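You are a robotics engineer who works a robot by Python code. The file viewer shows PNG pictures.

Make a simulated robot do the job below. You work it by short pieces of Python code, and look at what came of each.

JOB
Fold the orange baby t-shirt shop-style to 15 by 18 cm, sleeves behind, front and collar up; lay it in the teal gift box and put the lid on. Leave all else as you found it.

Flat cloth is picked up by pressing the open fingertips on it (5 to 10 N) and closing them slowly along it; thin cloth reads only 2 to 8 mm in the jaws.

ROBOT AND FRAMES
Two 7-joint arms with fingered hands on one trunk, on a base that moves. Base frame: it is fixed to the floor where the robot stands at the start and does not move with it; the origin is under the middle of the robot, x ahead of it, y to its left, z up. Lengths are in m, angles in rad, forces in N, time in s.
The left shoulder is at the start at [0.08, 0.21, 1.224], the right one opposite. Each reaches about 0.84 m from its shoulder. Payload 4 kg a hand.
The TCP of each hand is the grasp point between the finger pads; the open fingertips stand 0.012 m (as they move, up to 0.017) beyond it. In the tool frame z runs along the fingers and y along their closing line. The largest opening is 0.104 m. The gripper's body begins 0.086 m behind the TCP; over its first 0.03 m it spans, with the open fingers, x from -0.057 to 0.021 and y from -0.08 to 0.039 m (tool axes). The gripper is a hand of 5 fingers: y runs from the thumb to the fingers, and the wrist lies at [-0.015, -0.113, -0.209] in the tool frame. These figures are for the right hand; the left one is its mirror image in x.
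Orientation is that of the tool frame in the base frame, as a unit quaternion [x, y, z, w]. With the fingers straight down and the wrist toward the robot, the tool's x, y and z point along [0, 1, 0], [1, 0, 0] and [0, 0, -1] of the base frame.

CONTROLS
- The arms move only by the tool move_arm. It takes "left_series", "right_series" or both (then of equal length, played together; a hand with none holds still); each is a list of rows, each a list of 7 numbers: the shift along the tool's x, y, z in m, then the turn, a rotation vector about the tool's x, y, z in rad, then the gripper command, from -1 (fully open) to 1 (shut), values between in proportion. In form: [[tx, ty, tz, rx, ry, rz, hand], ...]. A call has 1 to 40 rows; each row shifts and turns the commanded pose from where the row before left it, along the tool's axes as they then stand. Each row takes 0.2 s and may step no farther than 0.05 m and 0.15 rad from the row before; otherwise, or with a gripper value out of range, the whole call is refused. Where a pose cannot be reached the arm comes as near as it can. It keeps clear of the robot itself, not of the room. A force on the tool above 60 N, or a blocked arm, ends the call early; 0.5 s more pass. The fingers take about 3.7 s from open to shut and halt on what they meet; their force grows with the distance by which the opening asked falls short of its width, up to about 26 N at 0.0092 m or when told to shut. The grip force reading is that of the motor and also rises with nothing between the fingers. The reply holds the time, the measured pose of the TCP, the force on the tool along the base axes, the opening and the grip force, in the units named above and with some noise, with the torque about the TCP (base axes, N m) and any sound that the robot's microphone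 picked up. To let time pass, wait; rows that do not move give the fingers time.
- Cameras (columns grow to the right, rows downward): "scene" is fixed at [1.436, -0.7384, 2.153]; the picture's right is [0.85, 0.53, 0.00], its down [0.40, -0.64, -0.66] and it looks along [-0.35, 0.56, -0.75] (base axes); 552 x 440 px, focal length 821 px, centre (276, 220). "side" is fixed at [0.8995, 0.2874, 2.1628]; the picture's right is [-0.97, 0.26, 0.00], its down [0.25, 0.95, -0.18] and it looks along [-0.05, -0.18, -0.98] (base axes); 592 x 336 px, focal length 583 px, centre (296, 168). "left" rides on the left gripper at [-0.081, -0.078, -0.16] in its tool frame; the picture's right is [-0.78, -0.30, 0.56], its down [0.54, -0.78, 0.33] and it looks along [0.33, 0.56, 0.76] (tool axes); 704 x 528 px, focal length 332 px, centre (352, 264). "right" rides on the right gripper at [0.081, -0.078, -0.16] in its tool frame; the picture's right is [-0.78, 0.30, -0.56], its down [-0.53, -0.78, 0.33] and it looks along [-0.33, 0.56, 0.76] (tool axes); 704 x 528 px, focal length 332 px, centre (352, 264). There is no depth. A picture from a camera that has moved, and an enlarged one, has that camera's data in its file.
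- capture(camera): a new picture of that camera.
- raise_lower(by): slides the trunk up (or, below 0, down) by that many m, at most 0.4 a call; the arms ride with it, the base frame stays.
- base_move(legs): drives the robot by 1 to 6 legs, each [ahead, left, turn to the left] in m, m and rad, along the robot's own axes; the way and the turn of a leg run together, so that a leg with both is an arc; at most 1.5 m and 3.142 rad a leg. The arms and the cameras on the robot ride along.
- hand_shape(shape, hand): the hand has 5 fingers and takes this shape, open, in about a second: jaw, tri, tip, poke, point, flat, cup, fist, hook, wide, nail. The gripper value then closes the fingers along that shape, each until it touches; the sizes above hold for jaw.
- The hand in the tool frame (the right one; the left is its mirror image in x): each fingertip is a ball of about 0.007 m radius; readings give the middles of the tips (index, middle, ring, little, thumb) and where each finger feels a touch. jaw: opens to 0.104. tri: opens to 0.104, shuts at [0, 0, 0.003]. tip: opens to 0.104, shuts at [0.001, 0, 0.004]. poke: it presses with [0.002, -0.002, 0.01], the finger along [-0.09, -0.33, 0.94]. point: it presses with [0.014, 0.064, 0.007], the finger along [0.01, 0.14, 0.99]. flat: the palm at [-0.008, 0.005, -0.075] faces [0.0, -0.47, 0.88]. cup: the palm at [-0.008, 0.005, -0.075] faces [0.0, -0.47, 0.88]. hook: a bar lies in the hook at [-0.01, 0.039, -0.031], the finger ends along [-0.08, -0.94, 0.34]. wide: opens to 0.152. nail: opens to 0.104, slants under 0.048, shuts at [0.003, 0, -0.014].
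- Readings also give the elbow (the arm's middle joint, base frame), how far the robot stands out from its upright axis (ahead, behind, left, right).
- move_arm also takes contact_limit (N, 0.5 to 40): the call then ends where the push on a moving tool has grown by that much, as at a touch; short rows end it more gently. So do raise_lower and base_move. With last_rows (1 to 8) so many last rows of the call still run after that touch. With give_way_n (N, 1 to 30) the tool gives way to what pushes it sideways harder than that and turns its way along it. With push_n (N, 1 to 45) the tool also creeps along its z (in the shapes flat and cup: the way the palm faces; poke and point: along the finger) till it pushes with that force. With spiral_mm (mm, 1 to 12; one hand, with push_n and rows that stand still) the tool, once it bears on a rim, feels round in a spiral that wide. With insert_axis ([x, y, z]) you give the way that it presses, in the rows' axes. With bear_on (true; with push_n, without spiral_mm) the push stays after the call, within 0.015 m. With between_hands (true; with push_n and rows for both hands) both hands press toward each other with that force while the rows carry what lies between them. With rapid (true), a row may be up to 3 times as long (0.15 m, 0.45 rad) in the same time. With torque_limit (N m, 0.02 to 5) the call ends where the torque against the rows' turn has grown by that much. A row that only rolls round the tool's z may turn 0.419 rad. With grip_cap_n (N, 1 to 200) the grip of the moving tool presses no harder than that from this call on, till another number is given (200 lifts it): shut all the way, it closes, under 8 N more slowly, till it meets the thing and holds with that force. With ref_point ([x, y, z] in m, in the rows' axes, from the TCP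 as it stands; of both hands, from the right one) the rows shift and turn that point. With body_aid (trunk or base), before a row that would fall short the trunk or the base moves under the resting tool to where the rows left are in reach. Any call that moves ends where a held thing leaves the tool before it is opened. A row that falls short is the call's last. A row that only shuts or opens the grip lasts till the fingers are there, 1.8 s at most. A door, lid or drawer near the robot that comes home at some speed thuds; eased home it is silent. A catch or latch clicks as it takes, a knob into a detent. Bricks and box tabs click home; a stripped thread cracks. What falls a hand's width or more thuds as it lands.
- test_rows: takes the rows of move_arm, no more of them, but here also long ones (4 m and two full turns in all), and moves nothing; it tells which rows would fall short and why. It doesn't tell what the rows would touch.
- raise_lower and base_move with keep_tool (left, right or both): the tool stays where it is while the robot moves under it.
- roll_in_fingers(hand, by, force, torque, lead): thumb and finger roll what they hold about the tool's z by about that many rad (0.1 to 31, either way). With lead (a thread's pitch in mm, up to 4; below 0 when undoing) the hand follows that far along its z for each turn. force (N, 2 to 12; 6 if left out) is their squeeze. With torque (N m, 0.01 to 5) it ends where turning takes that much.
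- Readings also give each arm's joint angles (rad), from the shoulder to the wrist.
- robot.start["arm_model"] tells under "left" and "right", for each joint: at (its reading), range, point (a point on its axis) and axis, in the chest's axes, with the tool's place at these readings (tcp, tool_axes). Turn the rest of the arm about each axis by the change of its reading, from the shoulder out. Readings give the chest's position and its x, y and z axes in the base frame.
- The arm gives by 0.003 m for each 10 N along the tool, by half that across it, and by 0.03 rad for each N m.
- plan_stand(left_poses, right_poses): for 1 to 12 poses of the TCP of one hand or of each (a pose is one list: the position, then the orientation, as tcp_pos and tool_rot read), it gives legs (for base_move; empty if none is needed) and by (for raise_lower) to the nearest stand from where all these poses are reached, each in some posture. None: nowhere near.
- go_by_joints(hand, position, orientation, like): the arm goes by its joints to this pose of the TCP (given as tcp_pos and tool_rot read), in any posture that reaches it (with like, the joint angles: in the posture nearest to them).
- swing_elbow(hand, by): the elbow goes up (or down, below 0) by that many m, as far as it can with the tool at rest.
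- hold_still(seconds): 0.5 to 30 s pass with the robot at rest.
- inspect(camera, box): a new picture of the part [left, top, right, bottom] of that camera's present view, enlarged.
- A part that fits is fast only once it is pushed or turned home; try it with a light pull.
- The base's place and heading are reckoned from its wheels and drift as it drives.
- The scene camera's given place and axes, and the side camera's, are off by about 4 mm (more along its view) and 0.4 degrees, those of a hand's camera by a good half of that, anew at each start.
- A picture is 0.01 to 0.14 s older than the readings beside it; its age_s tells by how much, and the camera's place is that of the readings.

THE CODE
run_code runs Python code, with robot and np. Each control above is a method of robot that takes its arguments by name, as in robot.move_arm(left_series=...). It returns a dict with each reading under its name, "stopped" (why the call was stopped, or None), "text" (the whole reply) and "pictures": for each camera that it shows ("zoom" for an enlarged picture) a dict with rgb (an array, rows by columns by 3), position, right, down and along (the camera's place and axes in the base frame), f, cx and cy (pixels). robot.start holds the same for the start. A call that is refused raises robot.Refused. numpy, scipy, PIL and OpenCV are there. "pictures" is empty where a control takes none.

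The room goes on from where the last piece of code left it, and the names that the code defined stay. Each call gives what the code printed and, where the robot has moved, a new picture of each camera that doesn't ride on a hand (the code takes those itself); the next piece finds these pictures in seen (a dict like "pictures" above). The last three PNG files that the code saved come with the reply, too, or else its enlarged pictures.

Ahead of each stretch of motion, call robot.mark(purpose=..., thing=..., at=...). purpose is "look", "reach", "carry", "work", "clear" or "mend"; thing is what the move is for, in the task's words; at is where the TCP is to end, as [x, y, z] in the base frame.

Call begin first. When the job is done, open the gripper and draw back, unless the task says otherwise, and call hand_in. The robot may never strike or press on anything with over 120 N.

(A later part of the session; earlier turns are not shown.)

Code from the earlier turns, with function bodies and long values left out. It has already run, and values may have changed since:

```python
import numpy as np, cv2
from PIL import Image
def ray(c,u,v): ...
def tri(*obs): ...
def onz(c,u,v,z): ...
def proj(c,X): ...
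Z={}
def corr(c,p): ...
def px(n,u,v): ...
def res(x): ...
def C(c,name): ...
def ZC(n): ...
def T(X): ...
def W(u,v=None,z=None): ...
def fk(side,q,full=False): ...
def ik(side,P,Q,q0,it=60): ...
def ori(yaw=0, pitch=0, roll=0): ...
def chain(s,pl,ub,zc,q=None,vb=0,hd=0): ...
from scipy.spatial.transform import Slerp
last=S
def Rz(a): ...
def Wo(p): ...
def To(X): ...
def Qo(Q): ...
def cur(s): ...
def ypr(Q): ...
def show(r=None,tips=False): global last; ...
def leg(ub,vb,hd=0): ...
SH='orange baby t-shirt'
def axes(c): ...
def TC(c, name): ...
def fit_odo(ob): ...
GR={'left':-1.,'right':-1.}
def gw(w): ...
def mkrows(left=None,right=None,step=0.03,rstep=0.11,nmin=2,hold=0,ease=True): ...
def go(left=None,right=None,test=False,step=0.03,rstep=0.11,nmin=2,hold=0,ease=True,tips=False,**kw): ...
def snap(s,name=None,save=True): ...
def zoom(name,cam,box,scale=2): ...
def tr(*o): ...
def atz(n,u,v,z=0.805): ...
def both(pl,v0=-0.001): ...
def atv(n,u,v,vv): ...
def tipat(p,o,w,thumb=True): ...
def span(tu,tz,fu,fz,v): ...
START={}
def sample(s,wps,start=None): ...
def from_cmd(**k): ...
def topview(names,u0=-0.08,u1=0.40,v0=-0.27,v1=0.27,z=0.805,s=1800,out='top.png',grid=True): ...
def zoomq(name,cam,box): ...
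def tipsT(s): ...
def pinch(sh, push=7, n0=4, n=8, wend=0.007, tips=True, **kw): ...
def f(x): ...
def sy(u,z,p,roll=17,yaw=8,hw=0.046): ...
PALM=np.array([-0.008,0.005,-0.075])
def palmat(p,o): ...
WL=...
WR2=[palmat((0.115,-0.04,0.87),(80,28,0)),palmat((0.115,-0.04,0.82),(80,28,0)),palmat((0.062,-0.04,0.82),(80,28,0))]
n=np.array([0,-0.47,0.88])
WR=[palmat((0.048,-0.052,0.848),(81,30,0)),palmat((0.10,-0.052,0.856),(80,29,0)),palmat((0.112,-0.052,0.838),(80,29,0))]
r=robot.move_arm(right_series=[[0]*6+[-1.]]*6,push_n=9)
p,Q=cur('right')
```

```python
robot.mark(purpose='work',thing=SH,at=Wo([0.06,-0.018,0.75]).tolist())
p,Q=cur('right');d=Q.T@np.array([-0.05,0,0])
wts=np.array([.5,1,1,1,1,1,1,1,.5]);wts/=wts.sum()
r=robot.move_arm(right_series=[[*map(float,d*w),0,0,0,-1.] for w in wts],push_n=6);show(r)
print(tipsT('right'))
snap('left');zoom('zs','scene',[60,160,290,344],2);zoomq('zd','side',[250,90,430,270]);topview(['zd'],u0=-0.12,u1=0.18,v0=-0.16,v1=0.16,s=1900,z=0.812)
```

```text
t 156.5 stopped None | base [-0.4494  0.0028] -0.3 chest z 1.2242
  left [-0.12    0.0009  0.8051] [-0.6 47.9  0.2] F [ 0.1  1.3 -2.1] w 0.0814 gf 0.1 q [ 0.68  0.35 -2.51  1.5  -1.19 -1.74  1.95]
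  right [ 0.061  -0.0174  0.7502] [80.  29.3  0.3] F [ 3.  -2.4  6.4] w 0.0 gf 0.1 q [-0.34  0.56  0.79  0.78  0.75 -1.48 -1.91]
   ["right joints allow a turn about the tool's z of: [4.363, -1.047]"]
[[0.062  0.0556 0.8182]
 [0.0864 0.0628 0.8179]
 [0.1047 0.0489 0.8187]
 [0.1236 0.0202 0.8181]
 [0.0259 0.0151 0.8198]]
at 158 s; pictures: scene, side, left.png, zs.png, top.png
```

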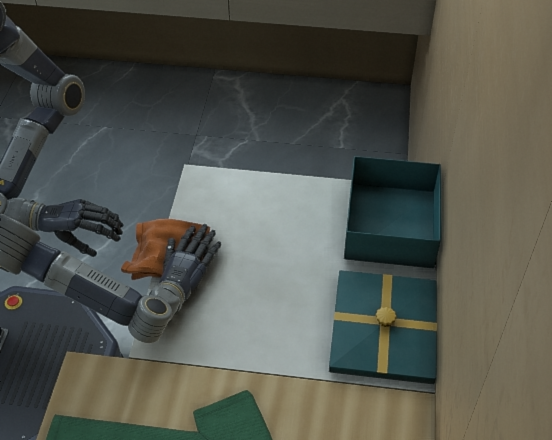

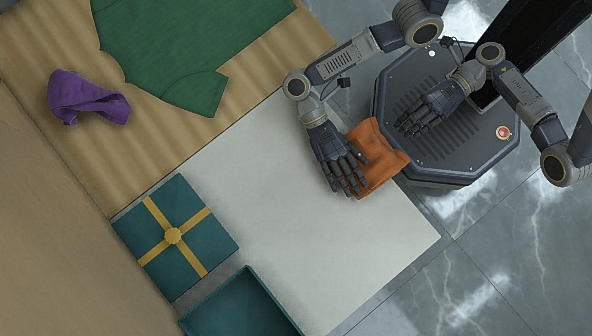

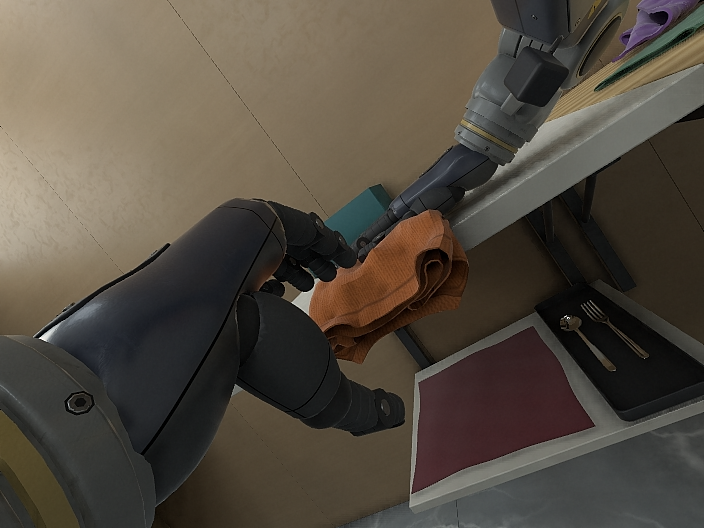

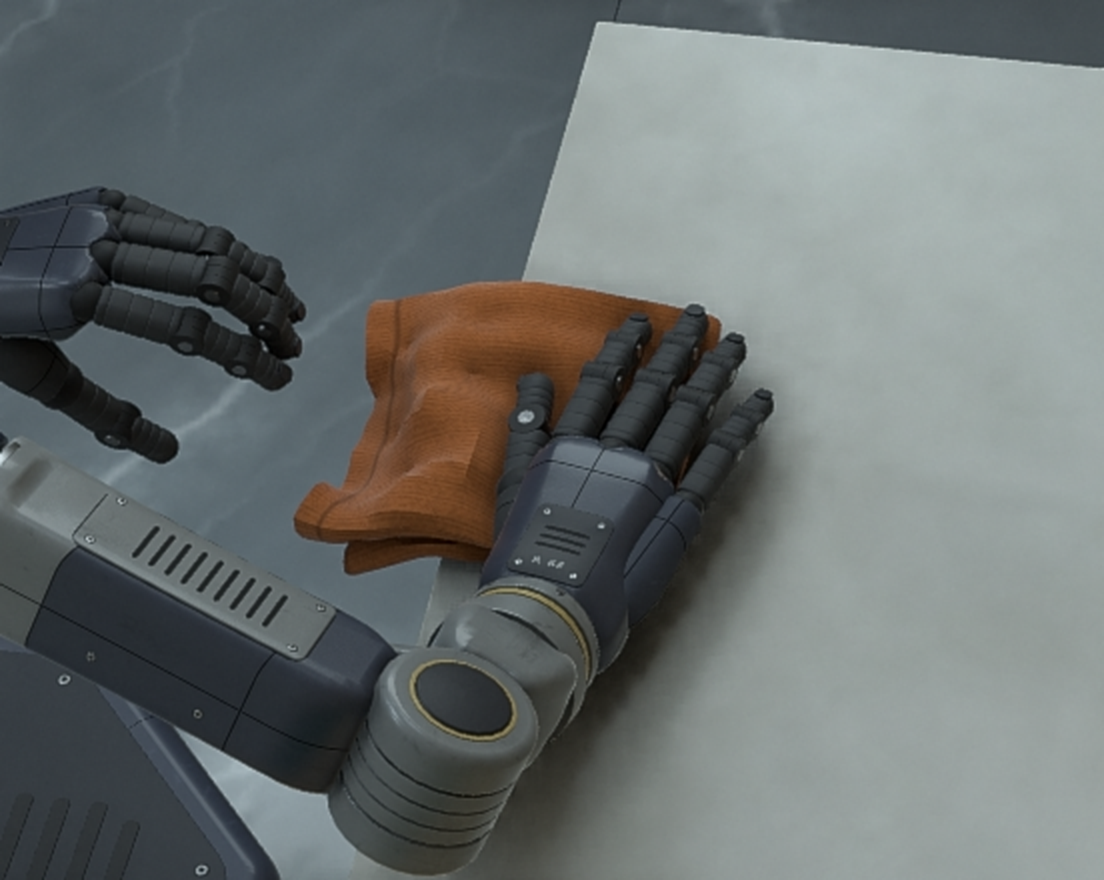

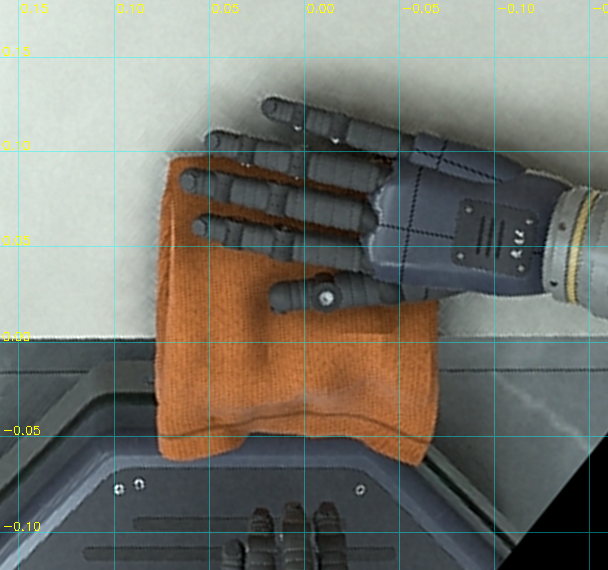

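```python
zoom('zl','left',[280,190,520,400],1)
c=TC(Z['left'],'left');print(c['position'])
print('colR',atv('left',455,307,-0.044),'colL',atv('left',361,364,0.046),'neck',atv('left',410,322,0.0),'shR',atv('left',468,262,-0.068))
print('hem mid',tr(('left',393,306),('zs',362,440)))
print('shR',tr(('left',468,262),('zs',346,572)))
```

```text
[-0.2909 -0.0785  0.8552]
colR [-0.0774 -0.044   0.7698] colL [-0.0615  0.046   0.7604] neck [-0.0362  0.      0.761 ] shR [-0.0916 -0.068   0.7957]
hem mid (array([-0.0544, -0.0006,  0.7867]), [0.0021, 0.0021])
shR (array([-0.0454, -0.066 ,  0.7817]), [0.0005, 0.0005])
at 158 s; pictures: zl.png
```

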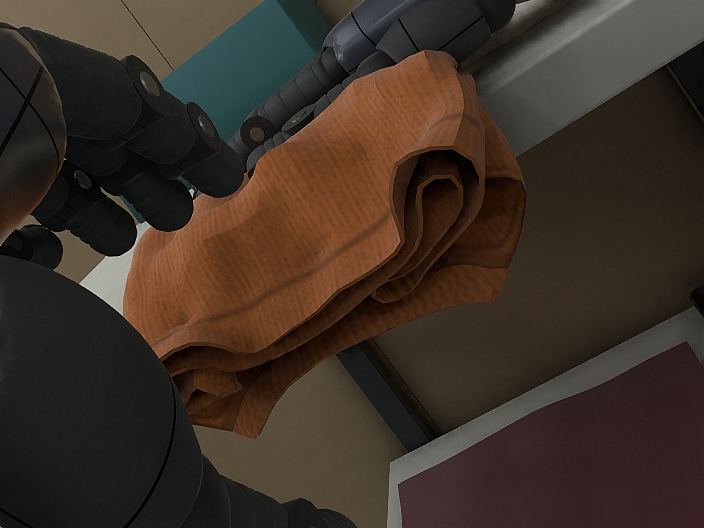

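```python
g=gw(0.098)
A=[((-0.115,0.003,0.787),(0,66,0),g),((-0.08,0.003,0.784),(0,75,0),g),((-0.026,0.003,0.784),(0,75,0),g)]
B=[((-0.014,0.003,0.803),(0,75,0),1.)]
Cc=[((-0.012,0.003,0.84),(0,60,0)),((0.02,0.02,0.92),(0,30,0)),((0.06,0.07,0.98),(-20,8,0)),((0.12,0.18,1.02),(-70,0,0)),((0.16,0.225,1.03),(-90,0,0))]
for w in [A,A+B,A+B+Cc]:
    rows=mkrows(w,None,step=0.035,rstep=0.13);print(len(rows['left_series']),robot.test_rows(**rows)['text'])
chain('left',[(w[0],w[1]) for w in A+B+Cc],-0.4494,1.2235,q=last['left_joint angles']);
```

```text
7 every row is in reach
left fingertips at the last pose, as now bent (base frame): [[0.647, 0.039, 0.829], [0.64, 0.054, 0.829], [0.629, 0.068, 0.83], [0.612, 0.076, 0.831], [0.622, 0.034, 0.737]]
8 every row is in reach
left fingertips at the last pose, as now bent (base frame): [[0.658, 0.044, 0.848], [0.651, 0.06, 0.848], [0.64, 0.073, 0.849], [0.623, 0.081, 0.85], [0.633, 0.039, 0.756]]
29 left hand would fall short: row 18, 19, 20, 21, 22, 23, 24, 25, 26, 27, 28, 29 (row 18: joint 1, 2 at its end (1 is at the shoulder); short by 0.006 m and 0.035 rad; another posture of the arm reaches the last pose; with body_aid the robot looks for a place from which the rows are in reach)
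left fingertips at the last pose, as now bent (base frame): [[0.72, 0.272, 1.027], [0.736, 0.279, 1.027], [0.751, 0.286, 1.032], [0.763, 0.294, 1.045], [0.687, 0.361, 1.028]]
   l (-0.115, 0.003, 0.787) (0, 66, 0) e0.000 m0.06 [ 0.74  0.2  -2.51  1.08 -1.54 -1.8   2.19] [-0.32  0.27  0.93]
   l (-0.08, 0.003, 0.784) (0, 75, 0) e0.000 m0.09 [ 1.12  0.04 -2.48  0.82 -1.97 -1.68  2.37] [-0.37  0.24  0.92]
   l (-0.026, 0.003, 0.784) (0, 75, 0) e0.000 m0.11 [ 1.47 -0.05 -2.45  0.76 -2.27 -1.48  2.48] [-0.38  0.21  0.92]
   l (-0.014, 0.003, 0.803) (0, 75, 0) e0.000 m0.11 [ 1.46 -0.01 -2.45  0.87 -2.24 -1.42  2.43] [-0.38  0.22  0.92]
   l (-0.012, 0.003, 0.84) (0, 60, 0) e0.000 m0.09 [ 1.24  0.21 -2.48  1.37 -1.69 -1.27  1.99] [-0.36  0.29  0.93]
   l (0.02, 0.02, 0.92) (0, 30, 0) e0.000 m0.13 [ 1.67  0.01 -2.43  1.93 -0.81 -1.06  0.85] [-0.39  0.23  0.92]
   l (0.06, 0.07, 0.98) (-20, 8, 0) e0.022 m0.02 [ 1.85 -1.13 -1.65  1.93 -0.54 -1.31 -0.97] [-0.32 -0.06  1.09]
   l (0.12, 0.18, 1.02) (-70, 0, 0) e0.289 m0.02 [ 1.85 -1.13 -1.76  1.87 -0.66 -1.97 -2.  ] [-0.32 -0.06  1.09]
   l (0.16, 0.225, 1.03) (-90, 0, 0) e0.373 m0.02 [ 1.85 -1.13 -1.77  1.76 -0.87 -1.99 -2.5 ] [-0.32 -0.06  1.09]
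at 158 s; pictures: scene, side
```

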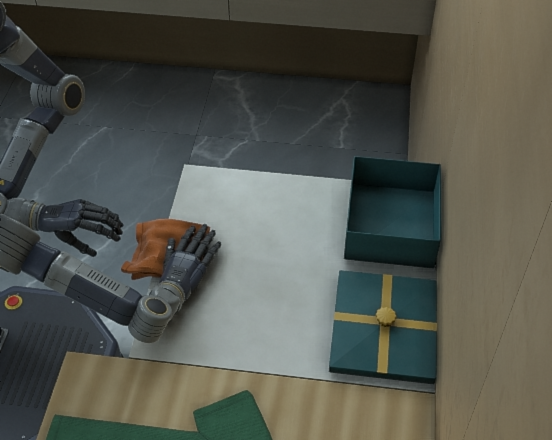

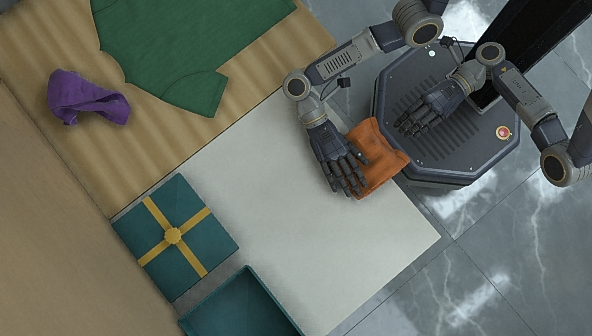

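```python
cands={'a':[((-0.012,0.003,0.84),(-3,60,0)),((0.0,0.0,0.89),(-25,35,0)),((0.03,0.02,0.95),(-55,12,0)),((0.09,0.12,1.0),(-80,0,0)),((0.16,0.225,1.03),(-90,0,0))],
'b':[((-0.012,0.003,0.84),(0,55,0)),((-0.01,0.0,0.89),(-8,25,0)),((0.0,0.01,0.94),(-40,5,0)),((0.08,0.11,1.0),(-75,0,0)),((0.16,0.225,1.03),(-90,0,0))],
'c':[((-0.012,0.003,0.84),(-5,60,0)),((0.01,0.0,0.89),(-35,40,0)),((0.05,0.03,0.95),(-70,20,0)),((0.10,0.12,1.0),(-88,5,0)),((0.16,0.225,1.03),(-90,0,0))]}
for k,w in cands.items():
    rows=mkrows(A+B+w,None,step=0.035,rstep=0.13);print(k,len(rows['left_series']),robot.test_rows(**rows)['text'].split('\n')[0])
    pl=A+B+w;P,Q,G=sample('left',pl);q=last['left_joint angles']
    for i in range(len(P)-1):
        sl=Slerp([0,1],Q[i:i+2])
        for t in np.linspace(0,1,9)[1:]:
            q,e,mg,el=ik('left',P[i]*(1-t)+P[i+1]*t-np.array([-0.4444,0,1.2235]),sl(t).as_matrix(),q)
        if i>=3: print('   ',np.round(q,2),round(e,3))
```

```text
a 29 every row is in reach
    [ 1.47 -0.01 -2.46  0.87 -2.24 -1.42  2.43] 0.0
    [ 1.23  0.26 -2.49  1.4  -1.68 -1.24  2.02] 0.0
    [ 1.55  0.37 -2.34  1.93 -0.52 -0.58  0.83] 0.0
    [ 0.79  0.96 -1.46  1.82  1.03 -0.95 -0.04] 0.0
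    [ 0.67  1.3  -1.26  1.3   1.7  -1.35 -0.85] 0.0
    [ 0.53  1.47 -1.17  0.64  1.83 -1.66 -1.43] 0.0
b 31 every row is in reach
    [ 1.47 -0.01 -2.46  0.87 -2.24 -1.42  2.43] 0.0
    [ 1.26  0.23 -2.49  1.45 -1.57 -1.23  1.9 ] 0.0
    [ 1.62  0.11 -2.45  1.94 -0.66 -1.04  0.82] 0.0
    [ 1.83 -0.68 -1.88  1.94 -0.16 -1.57 -0.82] 0.0
    [ 1.85 -1.13 -1.76  1.82 -0.61 -1.96 -1.9 ] 0.212
    [ 1.85 -1.13 -1.77  1.76 -0.87 -1.99 -2.5 ] 0.373
c 29 every row is in reach
    [ 1.47 -0.01 -2.46  0.87 -2.24 -1.42  2.43] 0.0
    [ 1.22  0.29 -2.49  1.41 -1.68 -1.22  2.04] 0.0
    [ 1.29  0.61 -2.18  1.86 -0.65 -0.36  1.19] 0.0
    [ 0.66  1.71 -2.16  1.61  0.09  0.3   1.42] 0.0
    [ 0.51  1.92 -2.3   1.16 -0.05  0.99  1.52] 0.0
    [ 0.46  1.82 -2.34  0.64 -0.13  1.42  1.44] 0.0
at 158 s; pictures: scene, side
```

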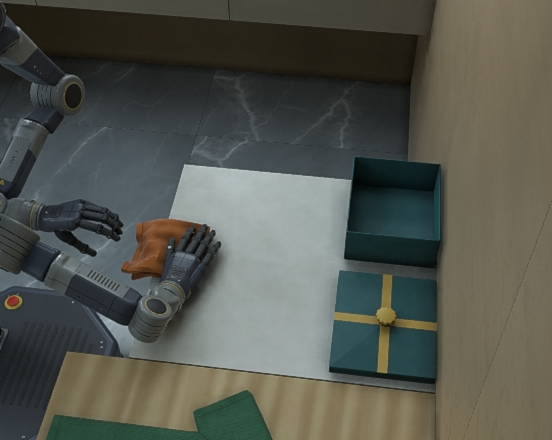

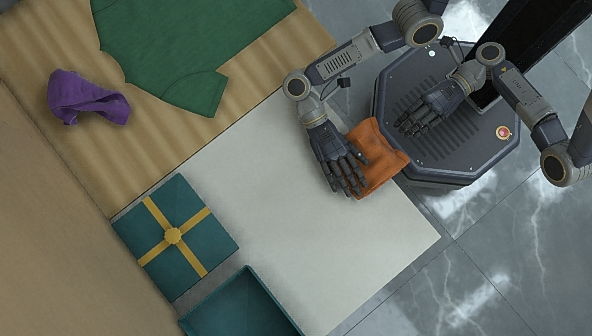

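```python
robot.mark(purpose='reach',thing=SH,at=Wo([-0.014,0.003,0.803]).tolist())
GR['left']=g
r=go(A,None,step=0.02,rstep=0.09)
print(tipsT('left'))
snap('left');zoom('zs','scene',[60,190,230,326],2)
```

```text
t 160.9 stopped None | base [-0.4494  0.0028] -0.3 chest z 1.2241
  left [-0.0258  0.0036  0.7842] [ 0.6 75.5 -0.4] F [ 0.2 -1.  -1.8] w 0.0952 gf 0.2 q [ 1.12 -0.15 -1.83  0.73 -2.55 -1.42  2.57]
  right [ 0.0594 -0.0177  0.7498] [80.2 29.3  0. ] F [-1.7 -2.2  6.5] w 0.0959 gf 0.1 q [-0.34  0.55  0.79  0.79  0.75 -1.49 -1.91]
   ["left joints allow a turn about the tool's z of: [0.175, -0.524]"]
[[-0.0076 -0.0024  0.8344]
 [-0.0078  0.0141  0.8376]
 [-0.0124  0.0314  0.8384]
 [-0.0289  0.0461  0.8391]
 [-0.0385  0.0035  0.7295]]
at 161 s; pictures: scene, side, left.png, zs.png
```

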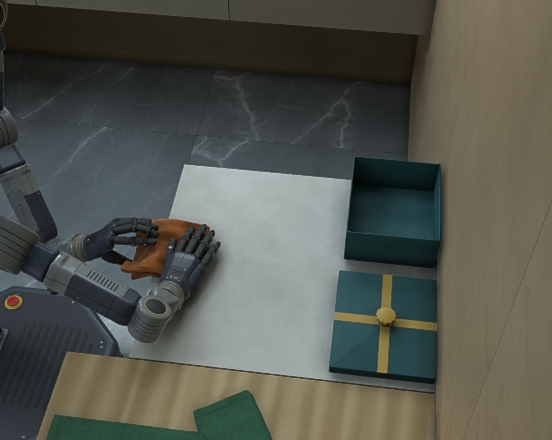

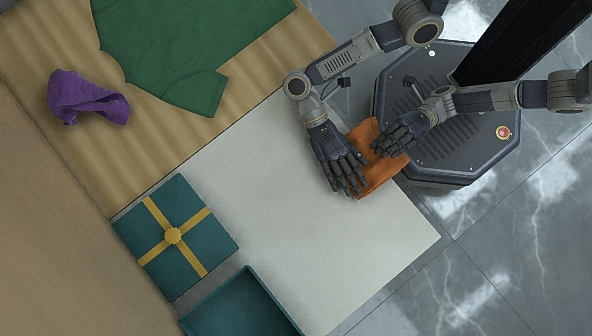

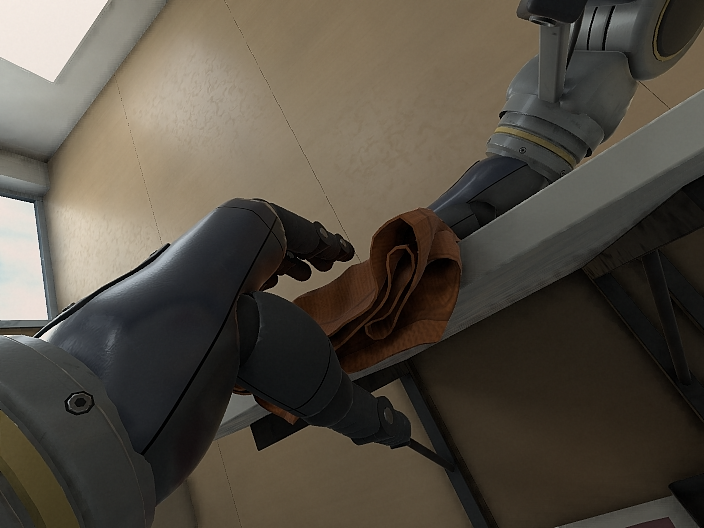

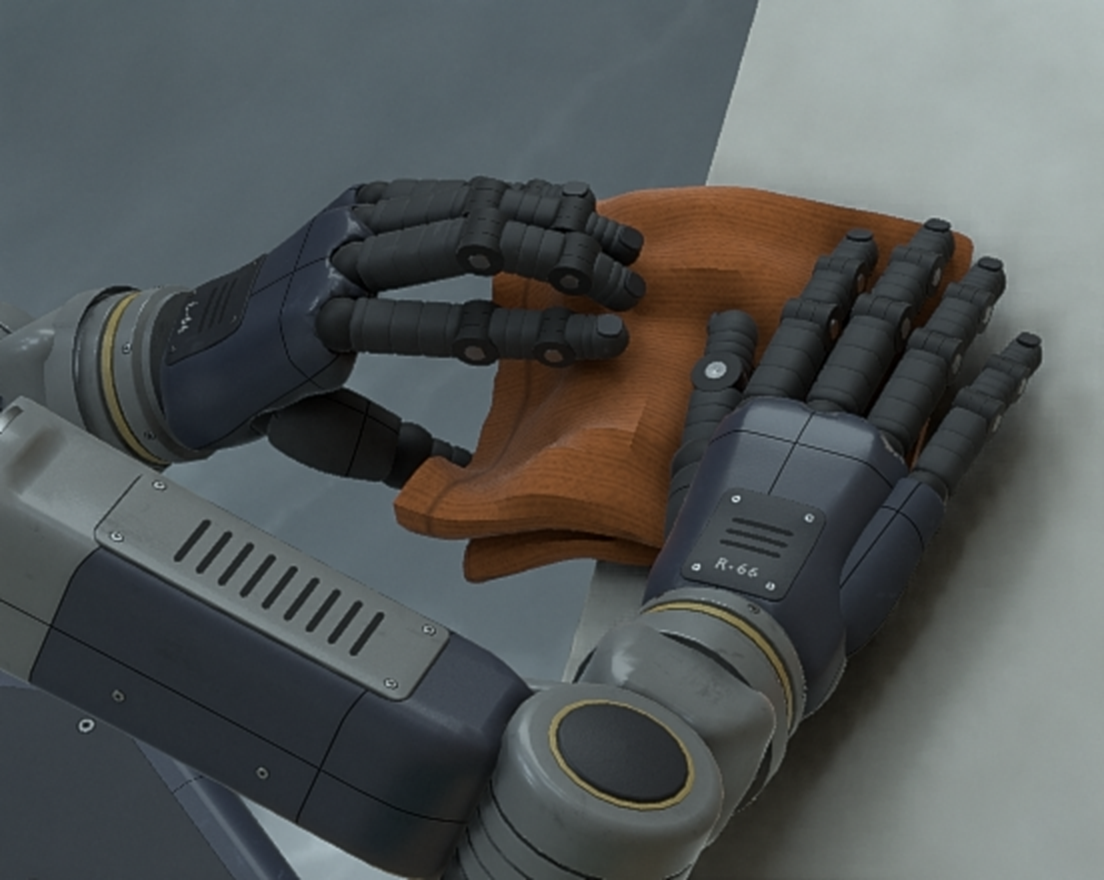

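```python
print('colR',tr(('zl',497,302),('left',438,342)),'colL',tr(('zl',256,438),('left',293,424)))
c=TC(Z['left'],'left');print(c['position'])
im=Z['left']['rgb'].copy()
for z in [0.8013,0.776]:
    a=proj(c,[0,-0.2,z]);b=proj(c,[0,0.2,z]);cv2.line(im,tuple(np.int32(a)),tuple(np.int32(b)),(0,255,0),1)
for P_ in [(-0.045,0,0.765),(-0.035,0,0.765),(-0.022,0,0.783),(-0.0145,0.003,0.79)]:
    cv2.circle(im,tuple(np.int32(proj(c,P_))),2,(255,255,0),-1)
Image.fromarray(im[150:480,200:600]).resize((1200,990),Image.LANCZOS).save('ov.png')
```

```text
colR (array([-0.049 , -0.0394,  0.7557]), [0.0002, 0.0002]) colL (array([-0.0443,  0.0552,  0.753 ]), [0.0003, 0.0003])
[-0.1993 -0.0777  0.7502]
at 161 s; pictures: ov.png
```

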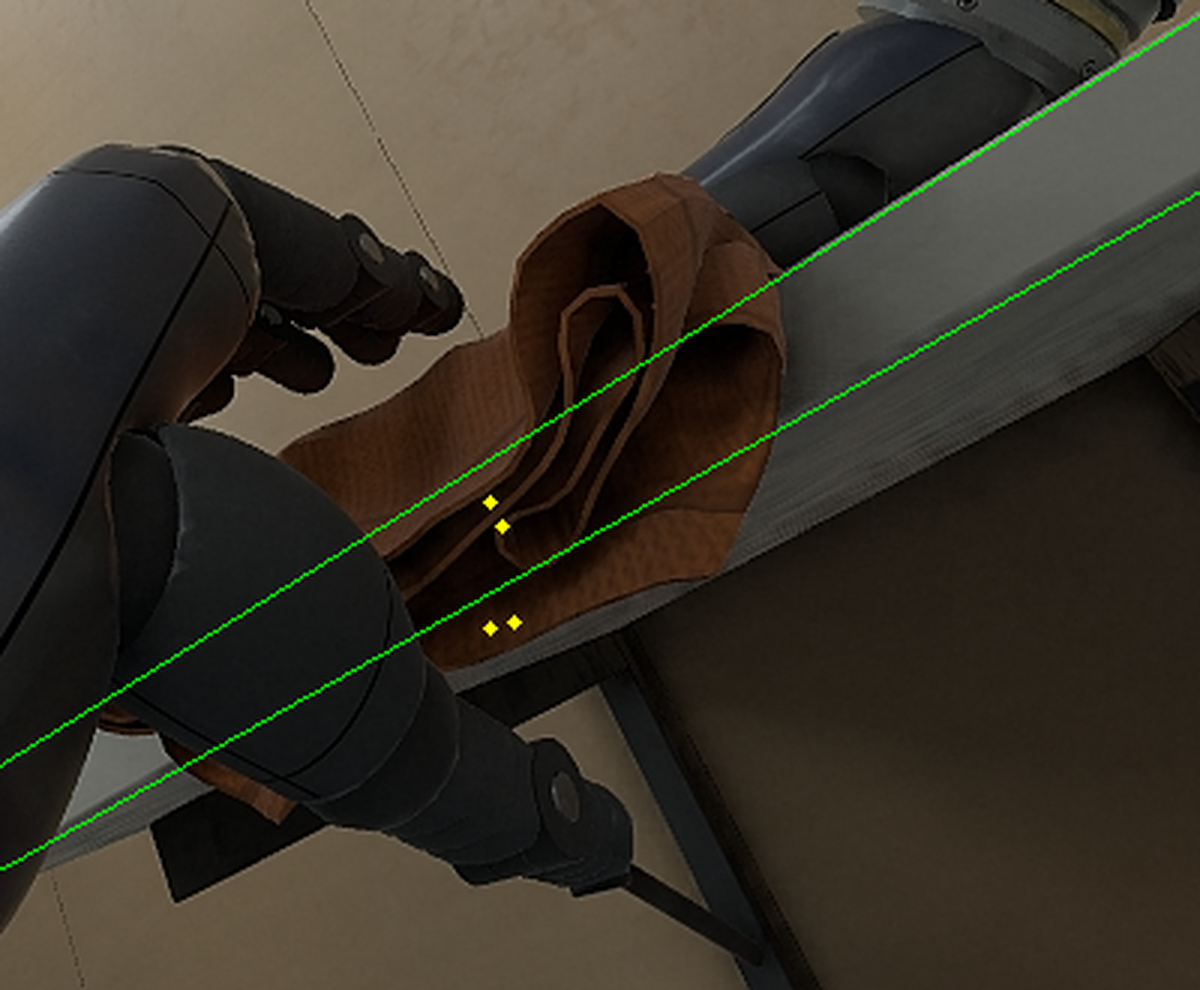

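```python
B=[((-0.017,0.005,0.786),(0,75,0),gw(0.088)),((-0.0125,0.005,0.797),(0,75,0),gw(0.05)),((-0.011,0.005,0.801),(0,75,0),gw(0.025)),((-0.013,0.005,0.803),(0,75,0),1.)]
rows=[]
st=cur('left');g0=GR['left']
for w,n in zip(B,[3,8,5,6]):
    START['left']=st;GR['left']=g0
    rows+=mkrows([w],None,nmin=n,ease=False)['left_series'];st=(np.array(w[0]),ori(*w[1]));g0=w[2]
rows+=[[0]*6+[1.]]*2
r=robot.move_arm(left_series=rows,grip_cap_n=14);GR['left']=1.;show(r,tips=True)
print(tipsT('left'))
snap('left');zoom('zs','scene',[60,190,230,326],2)
```

```text
t 167.1 stopped None | base [-0.4494  0.0028] -0.3 chest z 1.2241
  left [-0.0118  0.0053  0.8042] [ 0.7 75.  -0.4] F [1.  0.3 1.3] w 0.0119 gf 13.9 q [ 0.98 -0.09 -1.79  0.86 -2.42 -1.36  2.48]
      [[-0.0059, 0.0129, 0.0036], [0.0115, 0.0136, 0.0043], [0.0279, 0.0112, 0.0013], [0.0424, 0.0101, -0.0124], [-0.0006, -0.0068, -0.0011]]
  right [ 0.0603 -0.0174  0.7501] [80.1 29.2  0.3] F [-0.1 -1.7  5.5] w 0.0 gf 0.0 q [-0.34  0.56  0.79  0.78  0.75 -1.49 -1.91]
      [[0.0116, 0.0969, -0.0242], [-0.0104, 0.106, -0.0189], [-0.0313, 0.0971, -0.0242], [-0.0549, 0.0751, -0.036], [0.0353, 0.0569, -0.0471]]
   ['left_mean force: [0.75, 0.69, 1.16]', 'right_mean force: [0.64, -1.58, 5.38]', "left joints allow a turn about the tool's z of: [1.571, -0.698]"]
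[[-0.0049 -0.0006  0.8157]
 [-0.0041  0.0168  0.8162]
 [-0.0078  0.0332  0.8146]
 [-0.0214  0.0476  0.8171]
 [-0.0146  0.0047  0.7979]]
at 167 s; pictures: scene, side, left.png, zs.png
```

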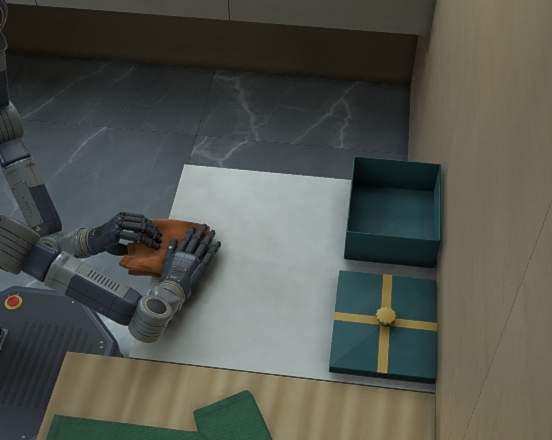

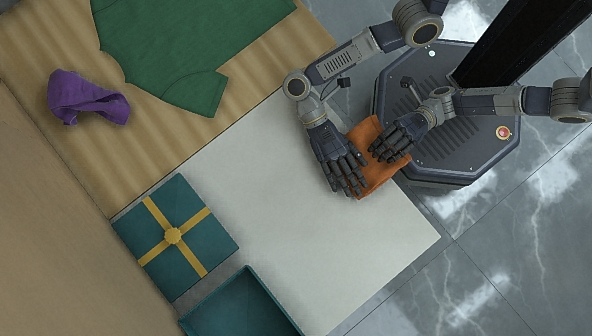

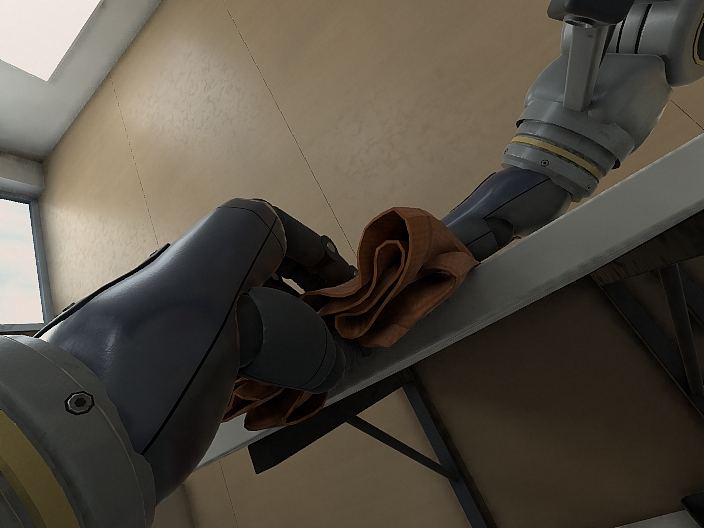

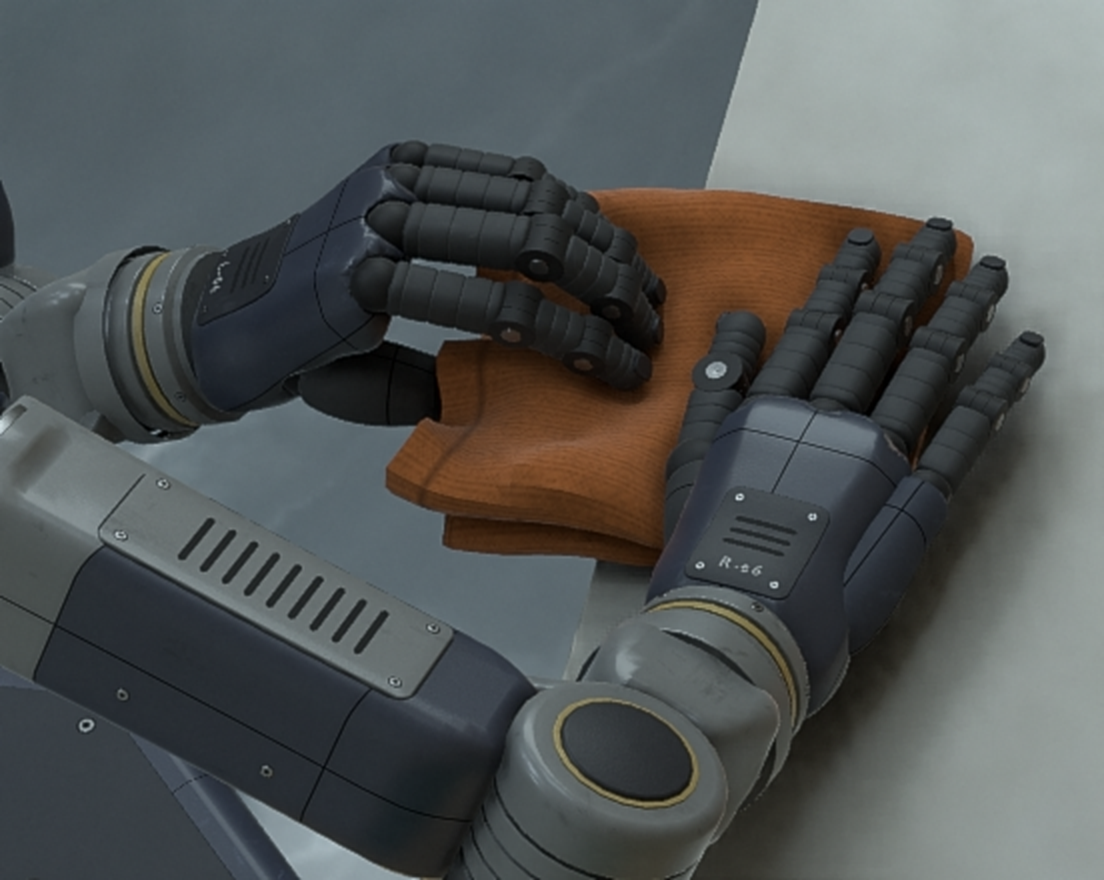

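```python
p0,Q0=cur('left')
WL=[(p0,Q0),((-0.011,0.005,0.84),(-2,60,0)),((0.0,0.005,0.895),(-22,34,0)),((0.025,0.03,0.955),(-52,12,0)),((0.06,0.14,1.01),(-74,2,0)),((0.08,0.284,1.04),(-80,0,0))]
WR=[((0.075,-0.035,0.80),(78,28,0)),((0.10,-0.10,0.87),(68,20,0)),((0.104,-0.16,0.94),(50,10,0)),((0.104,-0.18,0.985),(35,2,0)),((0.104,-0.18,0.99),(30,0,0)),((0.104,-0.18,0.99),(30,0,0))]
rows=mkrows(WL,WR,step=0.028,rstep=0.11);print(len(rows['left_series']),robot.test_rows(**rows)['text'])
P,Q,G=sample('left',WL);q=last['left_joint angles']
for i in range(1,len(P)-1):
    sl=Slerp([0,1],Q[i:i+2])
    for t in np.linspace(0,1,9)[1:]:
        q,e,mg,el=ik('left',P[i]*(1-t)+P[i+1]*t-np.array([-0.4444,0,1.2235]),sl(t).as_matrix(),q)
    print('   ',np.round(q,2),round(e,3))
chain('left',[((0.44,0.235,1.04),(-90,0,0)),((0.479,0.225,0.93),(-90,0,0)),((0.479,0.16,0.89),(-90,-10,0)),((0.479,0.12,0.83),(-90,-25,0))],-0.13,1.2235,q=[.6,1.3,-1.2,.9,1.7,-1.5,-1.2],vb=0.05,hd=-10)
chain('right',[((0.478,-0.129,0.84),(15,0,0)),((0.479,0.137,0.95),(15,0,0))],-0.13,1.2235,vb=0.05,hd=-10);
```

```text
31 every row is in reach
left fingertips at the last pose, as now bent (base frame): [[0.616, 0.322, 1.035], [0.63, 0.332, 1.035], [0.642, 0.343, 1.038], [0.654, 0.353, 1.051], [0.609, 0.341, 1.038]]
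right fingertips at the last pose, as now bent (base frame): [[0.867, 0.008, 1.012], [0.89, 0.003, 1.007], [0.903, -0.017, 1.012], [0.908, -0.048, 1.024], [0.825, -0.01, 1.034]]
    [ 0.89  0.34 -2.31  1.39 -1.51 -1.38  2.01] 0.0
    [ 0.97  0.73 -2.16  1.95 -0.61 -0.93  1.4 ] 0.0
    [ 0.64  1.8  -2.12  1.87  0.77 -0.22  1.02] 0.0
    [ 0.61  2.14 -2.39  1.5   0.1   0.71  1.61] 0.0
    [ 0.73  2.11 -2.51  1.15  0.12  1.18  1.35] 0.0
   l (0.44, 0.235, 1.04) (-90, 0, 0) e0.000 m0.36 [ 0.91  1.35 -1.12  1.16  1.78 -1.64 -1.14] [0.19 0.45 1.15]
   l (0.479, 0.225, 0.93) (-90, 0, 0) e0.000 m0.51 [ 0.79  1.21 -1.18  0.9   1.68 -1.5  -1.37] [0.2  0.42 1.11]
   l (0.479, 0.16, 0.89) (-90, -10, 0) e0.000 m0.64 [ 0.62  1.2  -1.3   0.93  1.55 -1.37 -1.18] [0.22 0.38 1.11]
   l (0.479, 0.12, 0.83) (-90, -25, 0) e0.000 m0.72 [ 0.37  1.2  -1.43  0.77  1.39 -1.29 -1.02] [0.25 0.31 1.11]
   r (0.478, -0.129, 0.84) (15, 0, 0) e0.000 m0.88 [-0.65  0.82  0.96  1.11 -0.26 -1.12 -0.69] [ 0.09 -0.06  1.01]
   r (0.479, 0.137, 0.95) (15, 0, 0) e0.000 m0.79 [-0.99  1.14  0.79  0.83 -0.71 -1.12 -0.01] [0.08 0.03 1.09]
at 167 s; pictures: scene, side
```

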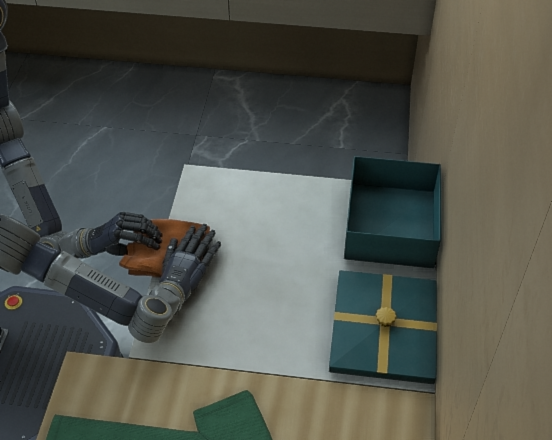

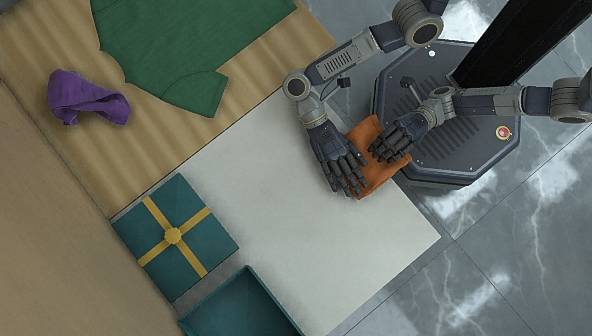

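```python
WL=[(p0,Q0),((-0.010,0.005,0.835),(-1,62,0)),((0.005,0.007,0.88),(-6,38,0)),((0.035,0.02,0.925),(-18,14,0))]
WR=[((0.075,-0.035,0.80),(78,28,0)),((0.10,-0.10,0.87),(68,20,0)),((0.104,-0.16,0.94),(48,9,0)),((0.104,-0.18,0.99),(30,0,0))]
rows=mkrows(WL,WR,step=0.028,rstep=0.10);t=robot.test_rows(**rows)['text'];print(t.split('\n')[0])
if t.startswith('every row'):
    robot.mark(purpose='carry',thing=SH,at=Wo([0.479,0.12,0.83]).tolist())
    r=go(WL,WR,step=0.028,rstep=0.10,tips=True)
    snap('left');snap('right');zoom('zs','scene',[100,150,270,286],2)
```

```text
every row is in reach
t 171.9 stopped None | base [-0.4494  0.0028] -0.3 chest z 1.2239
  left [0.0347 0.0192 0.9234] [-18.1  13.7   0. ] F [ 0.1 -1.5 -1.4] w 0.0077 gf 13.6 q [ 0.61  0.63 -1.42  1.92  0.09 -1.25  0.73]
      [[-0.0049, 0.012, 0.0038], [0.0109, 0.0112, 0.0042], [0.0283, 0.0065, -0.0003], [0.0433, 0.0073, -0.0121], [-0.0012, -0.0068, 0.0013]]
  right [ 0.1004 -0.1787  0.9871] [30.1  0.1 -0.4] F [-2.1 -0.8 -0.4] w 0.0959 gf 0.0 q [-0.34  0.78  0.62  1.64  0.01 -1.81 -0.77]
      [[0.0119, 0.0957, -0.0248], [-0.0104, 0.106, -0.0189], [-0.0313, 0.0971, -0.0242], [-0.0549, 0.0751, -0.036], [0.0414, 0.056, -0.0469]]
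   ["left joints allow a turn about the tool's z of: [3.84, -1.222]", "right joints allow a turn about the tool's z of: [3.316, -2.094]"]
at 174 s; pictures: scene, side, left.png, right.png, zs.png
```

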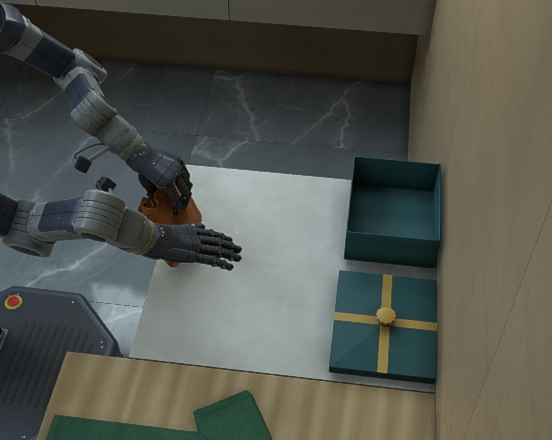

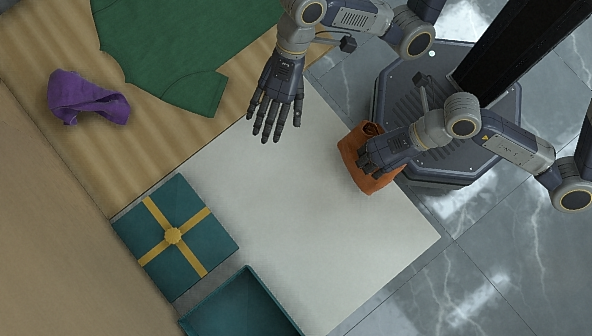

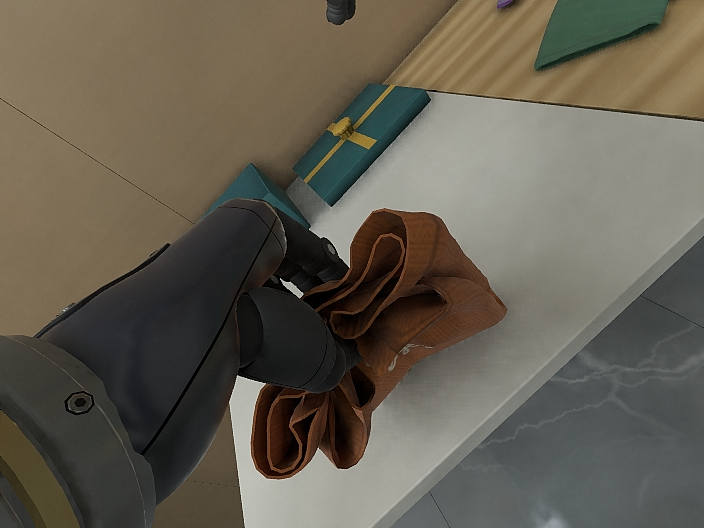

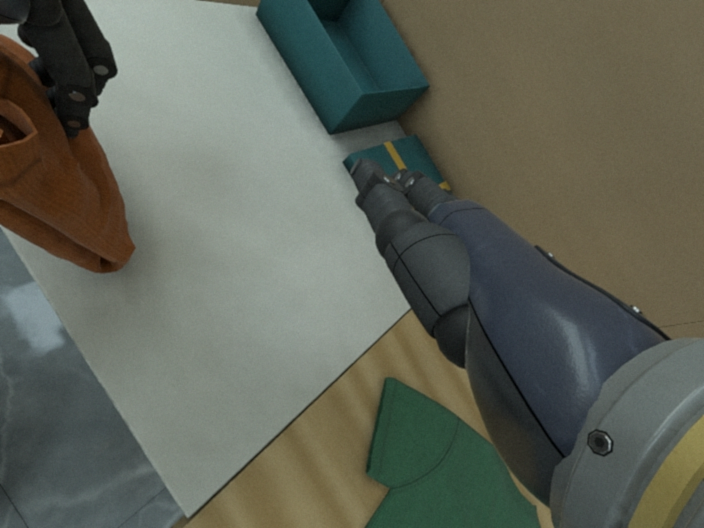

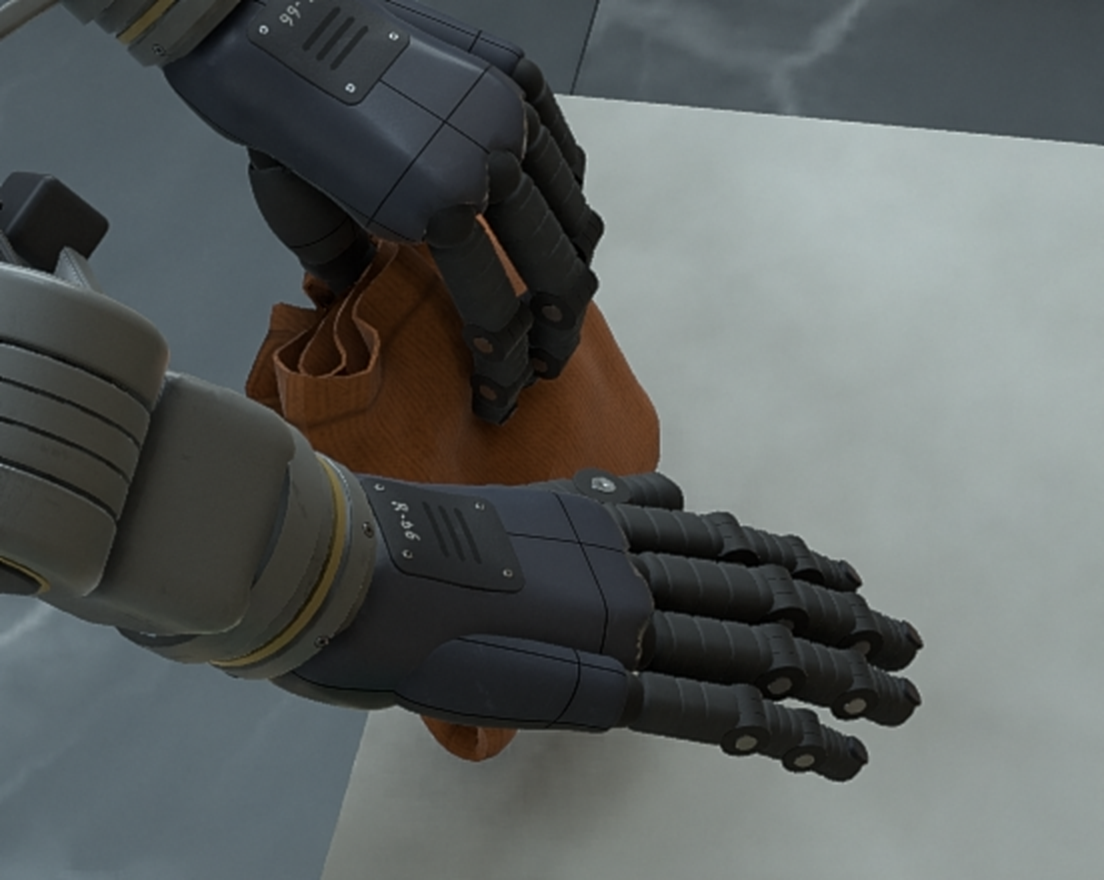

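```python
WL=[((0.06,0.08,0.98),(-45,4,0)),((0.085,0.17,1.025),(-70,0,0)),((0.09,0.222,1.04),(-80,0,0))]
rows=mkrows(WL,None,step=0.028,rstep=0.10);t=robot.test_rows(**rows)['text'];print(t.split('\n')[0])
if t.startswith('every row'):
    r=go(WL,None,step=0.028,rstep=0.10)
    show(robot.hand_shape(shape='jaw',hand='right'));GR['right']=-1.
    print(leg(-0.13,0.11,-10),last['stands out'])
    snap('left');snap('right');zoom('zs','scene',[100,60,270,230],2)
```

```text
every row is in reach
t 182.0 stopped None | base [-0.4494  0.0028] -0.3 chest z 1.2248
  left [0.0905 0.2218 1.0404] [-80.2  -0.1  -0.1] F [-0.1 -1.4 -0.2] w 0.0074 gf 13.9 q [ 0.76  1.28 -1.    1.21  1.64 -1.64 -1.  ]
  right [ 0.1009 -0.1781  0.9869] [30.1  0.1 -0.4] F [-1.3 -1.3 -0.1] w 0.0959 gf 0.1 q [-0.34  0.78  0.62  1.64  0.01 -1.81 -0.77]
   ["left joints allow a turn about the tool's z of: [1.047, -4.189]"]
t 183.4 stopped None | base [-0.4494  0.0028] -0.3 chest z 1.2248
  left [0.0905 0.2218 1.0403] [-80.2  -0.1  -0.1] F [-0.  -1.5 -0.3] w 0.0074 gf 13.9 q [ 0.76  1.28 -1.    1.21  1.64 -1.64 -1.  ]
  right [ 0.1008 -0.1781  0.9868] [30.1  0.1 -0.4] F [-1.5 -1.3 -0.1] w 0.0976 gf 0.0 q [-0.34  0.78  0.62  1.64  0.01 -1.81 -0.77]
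[0.30876138984398555, 0.13571620877239604, -0.16854198469070517] [0.64, 0.27, 0.49, 0.3]
at 184 s; pictures: scene, side, left.png, right.png, zs.png
```

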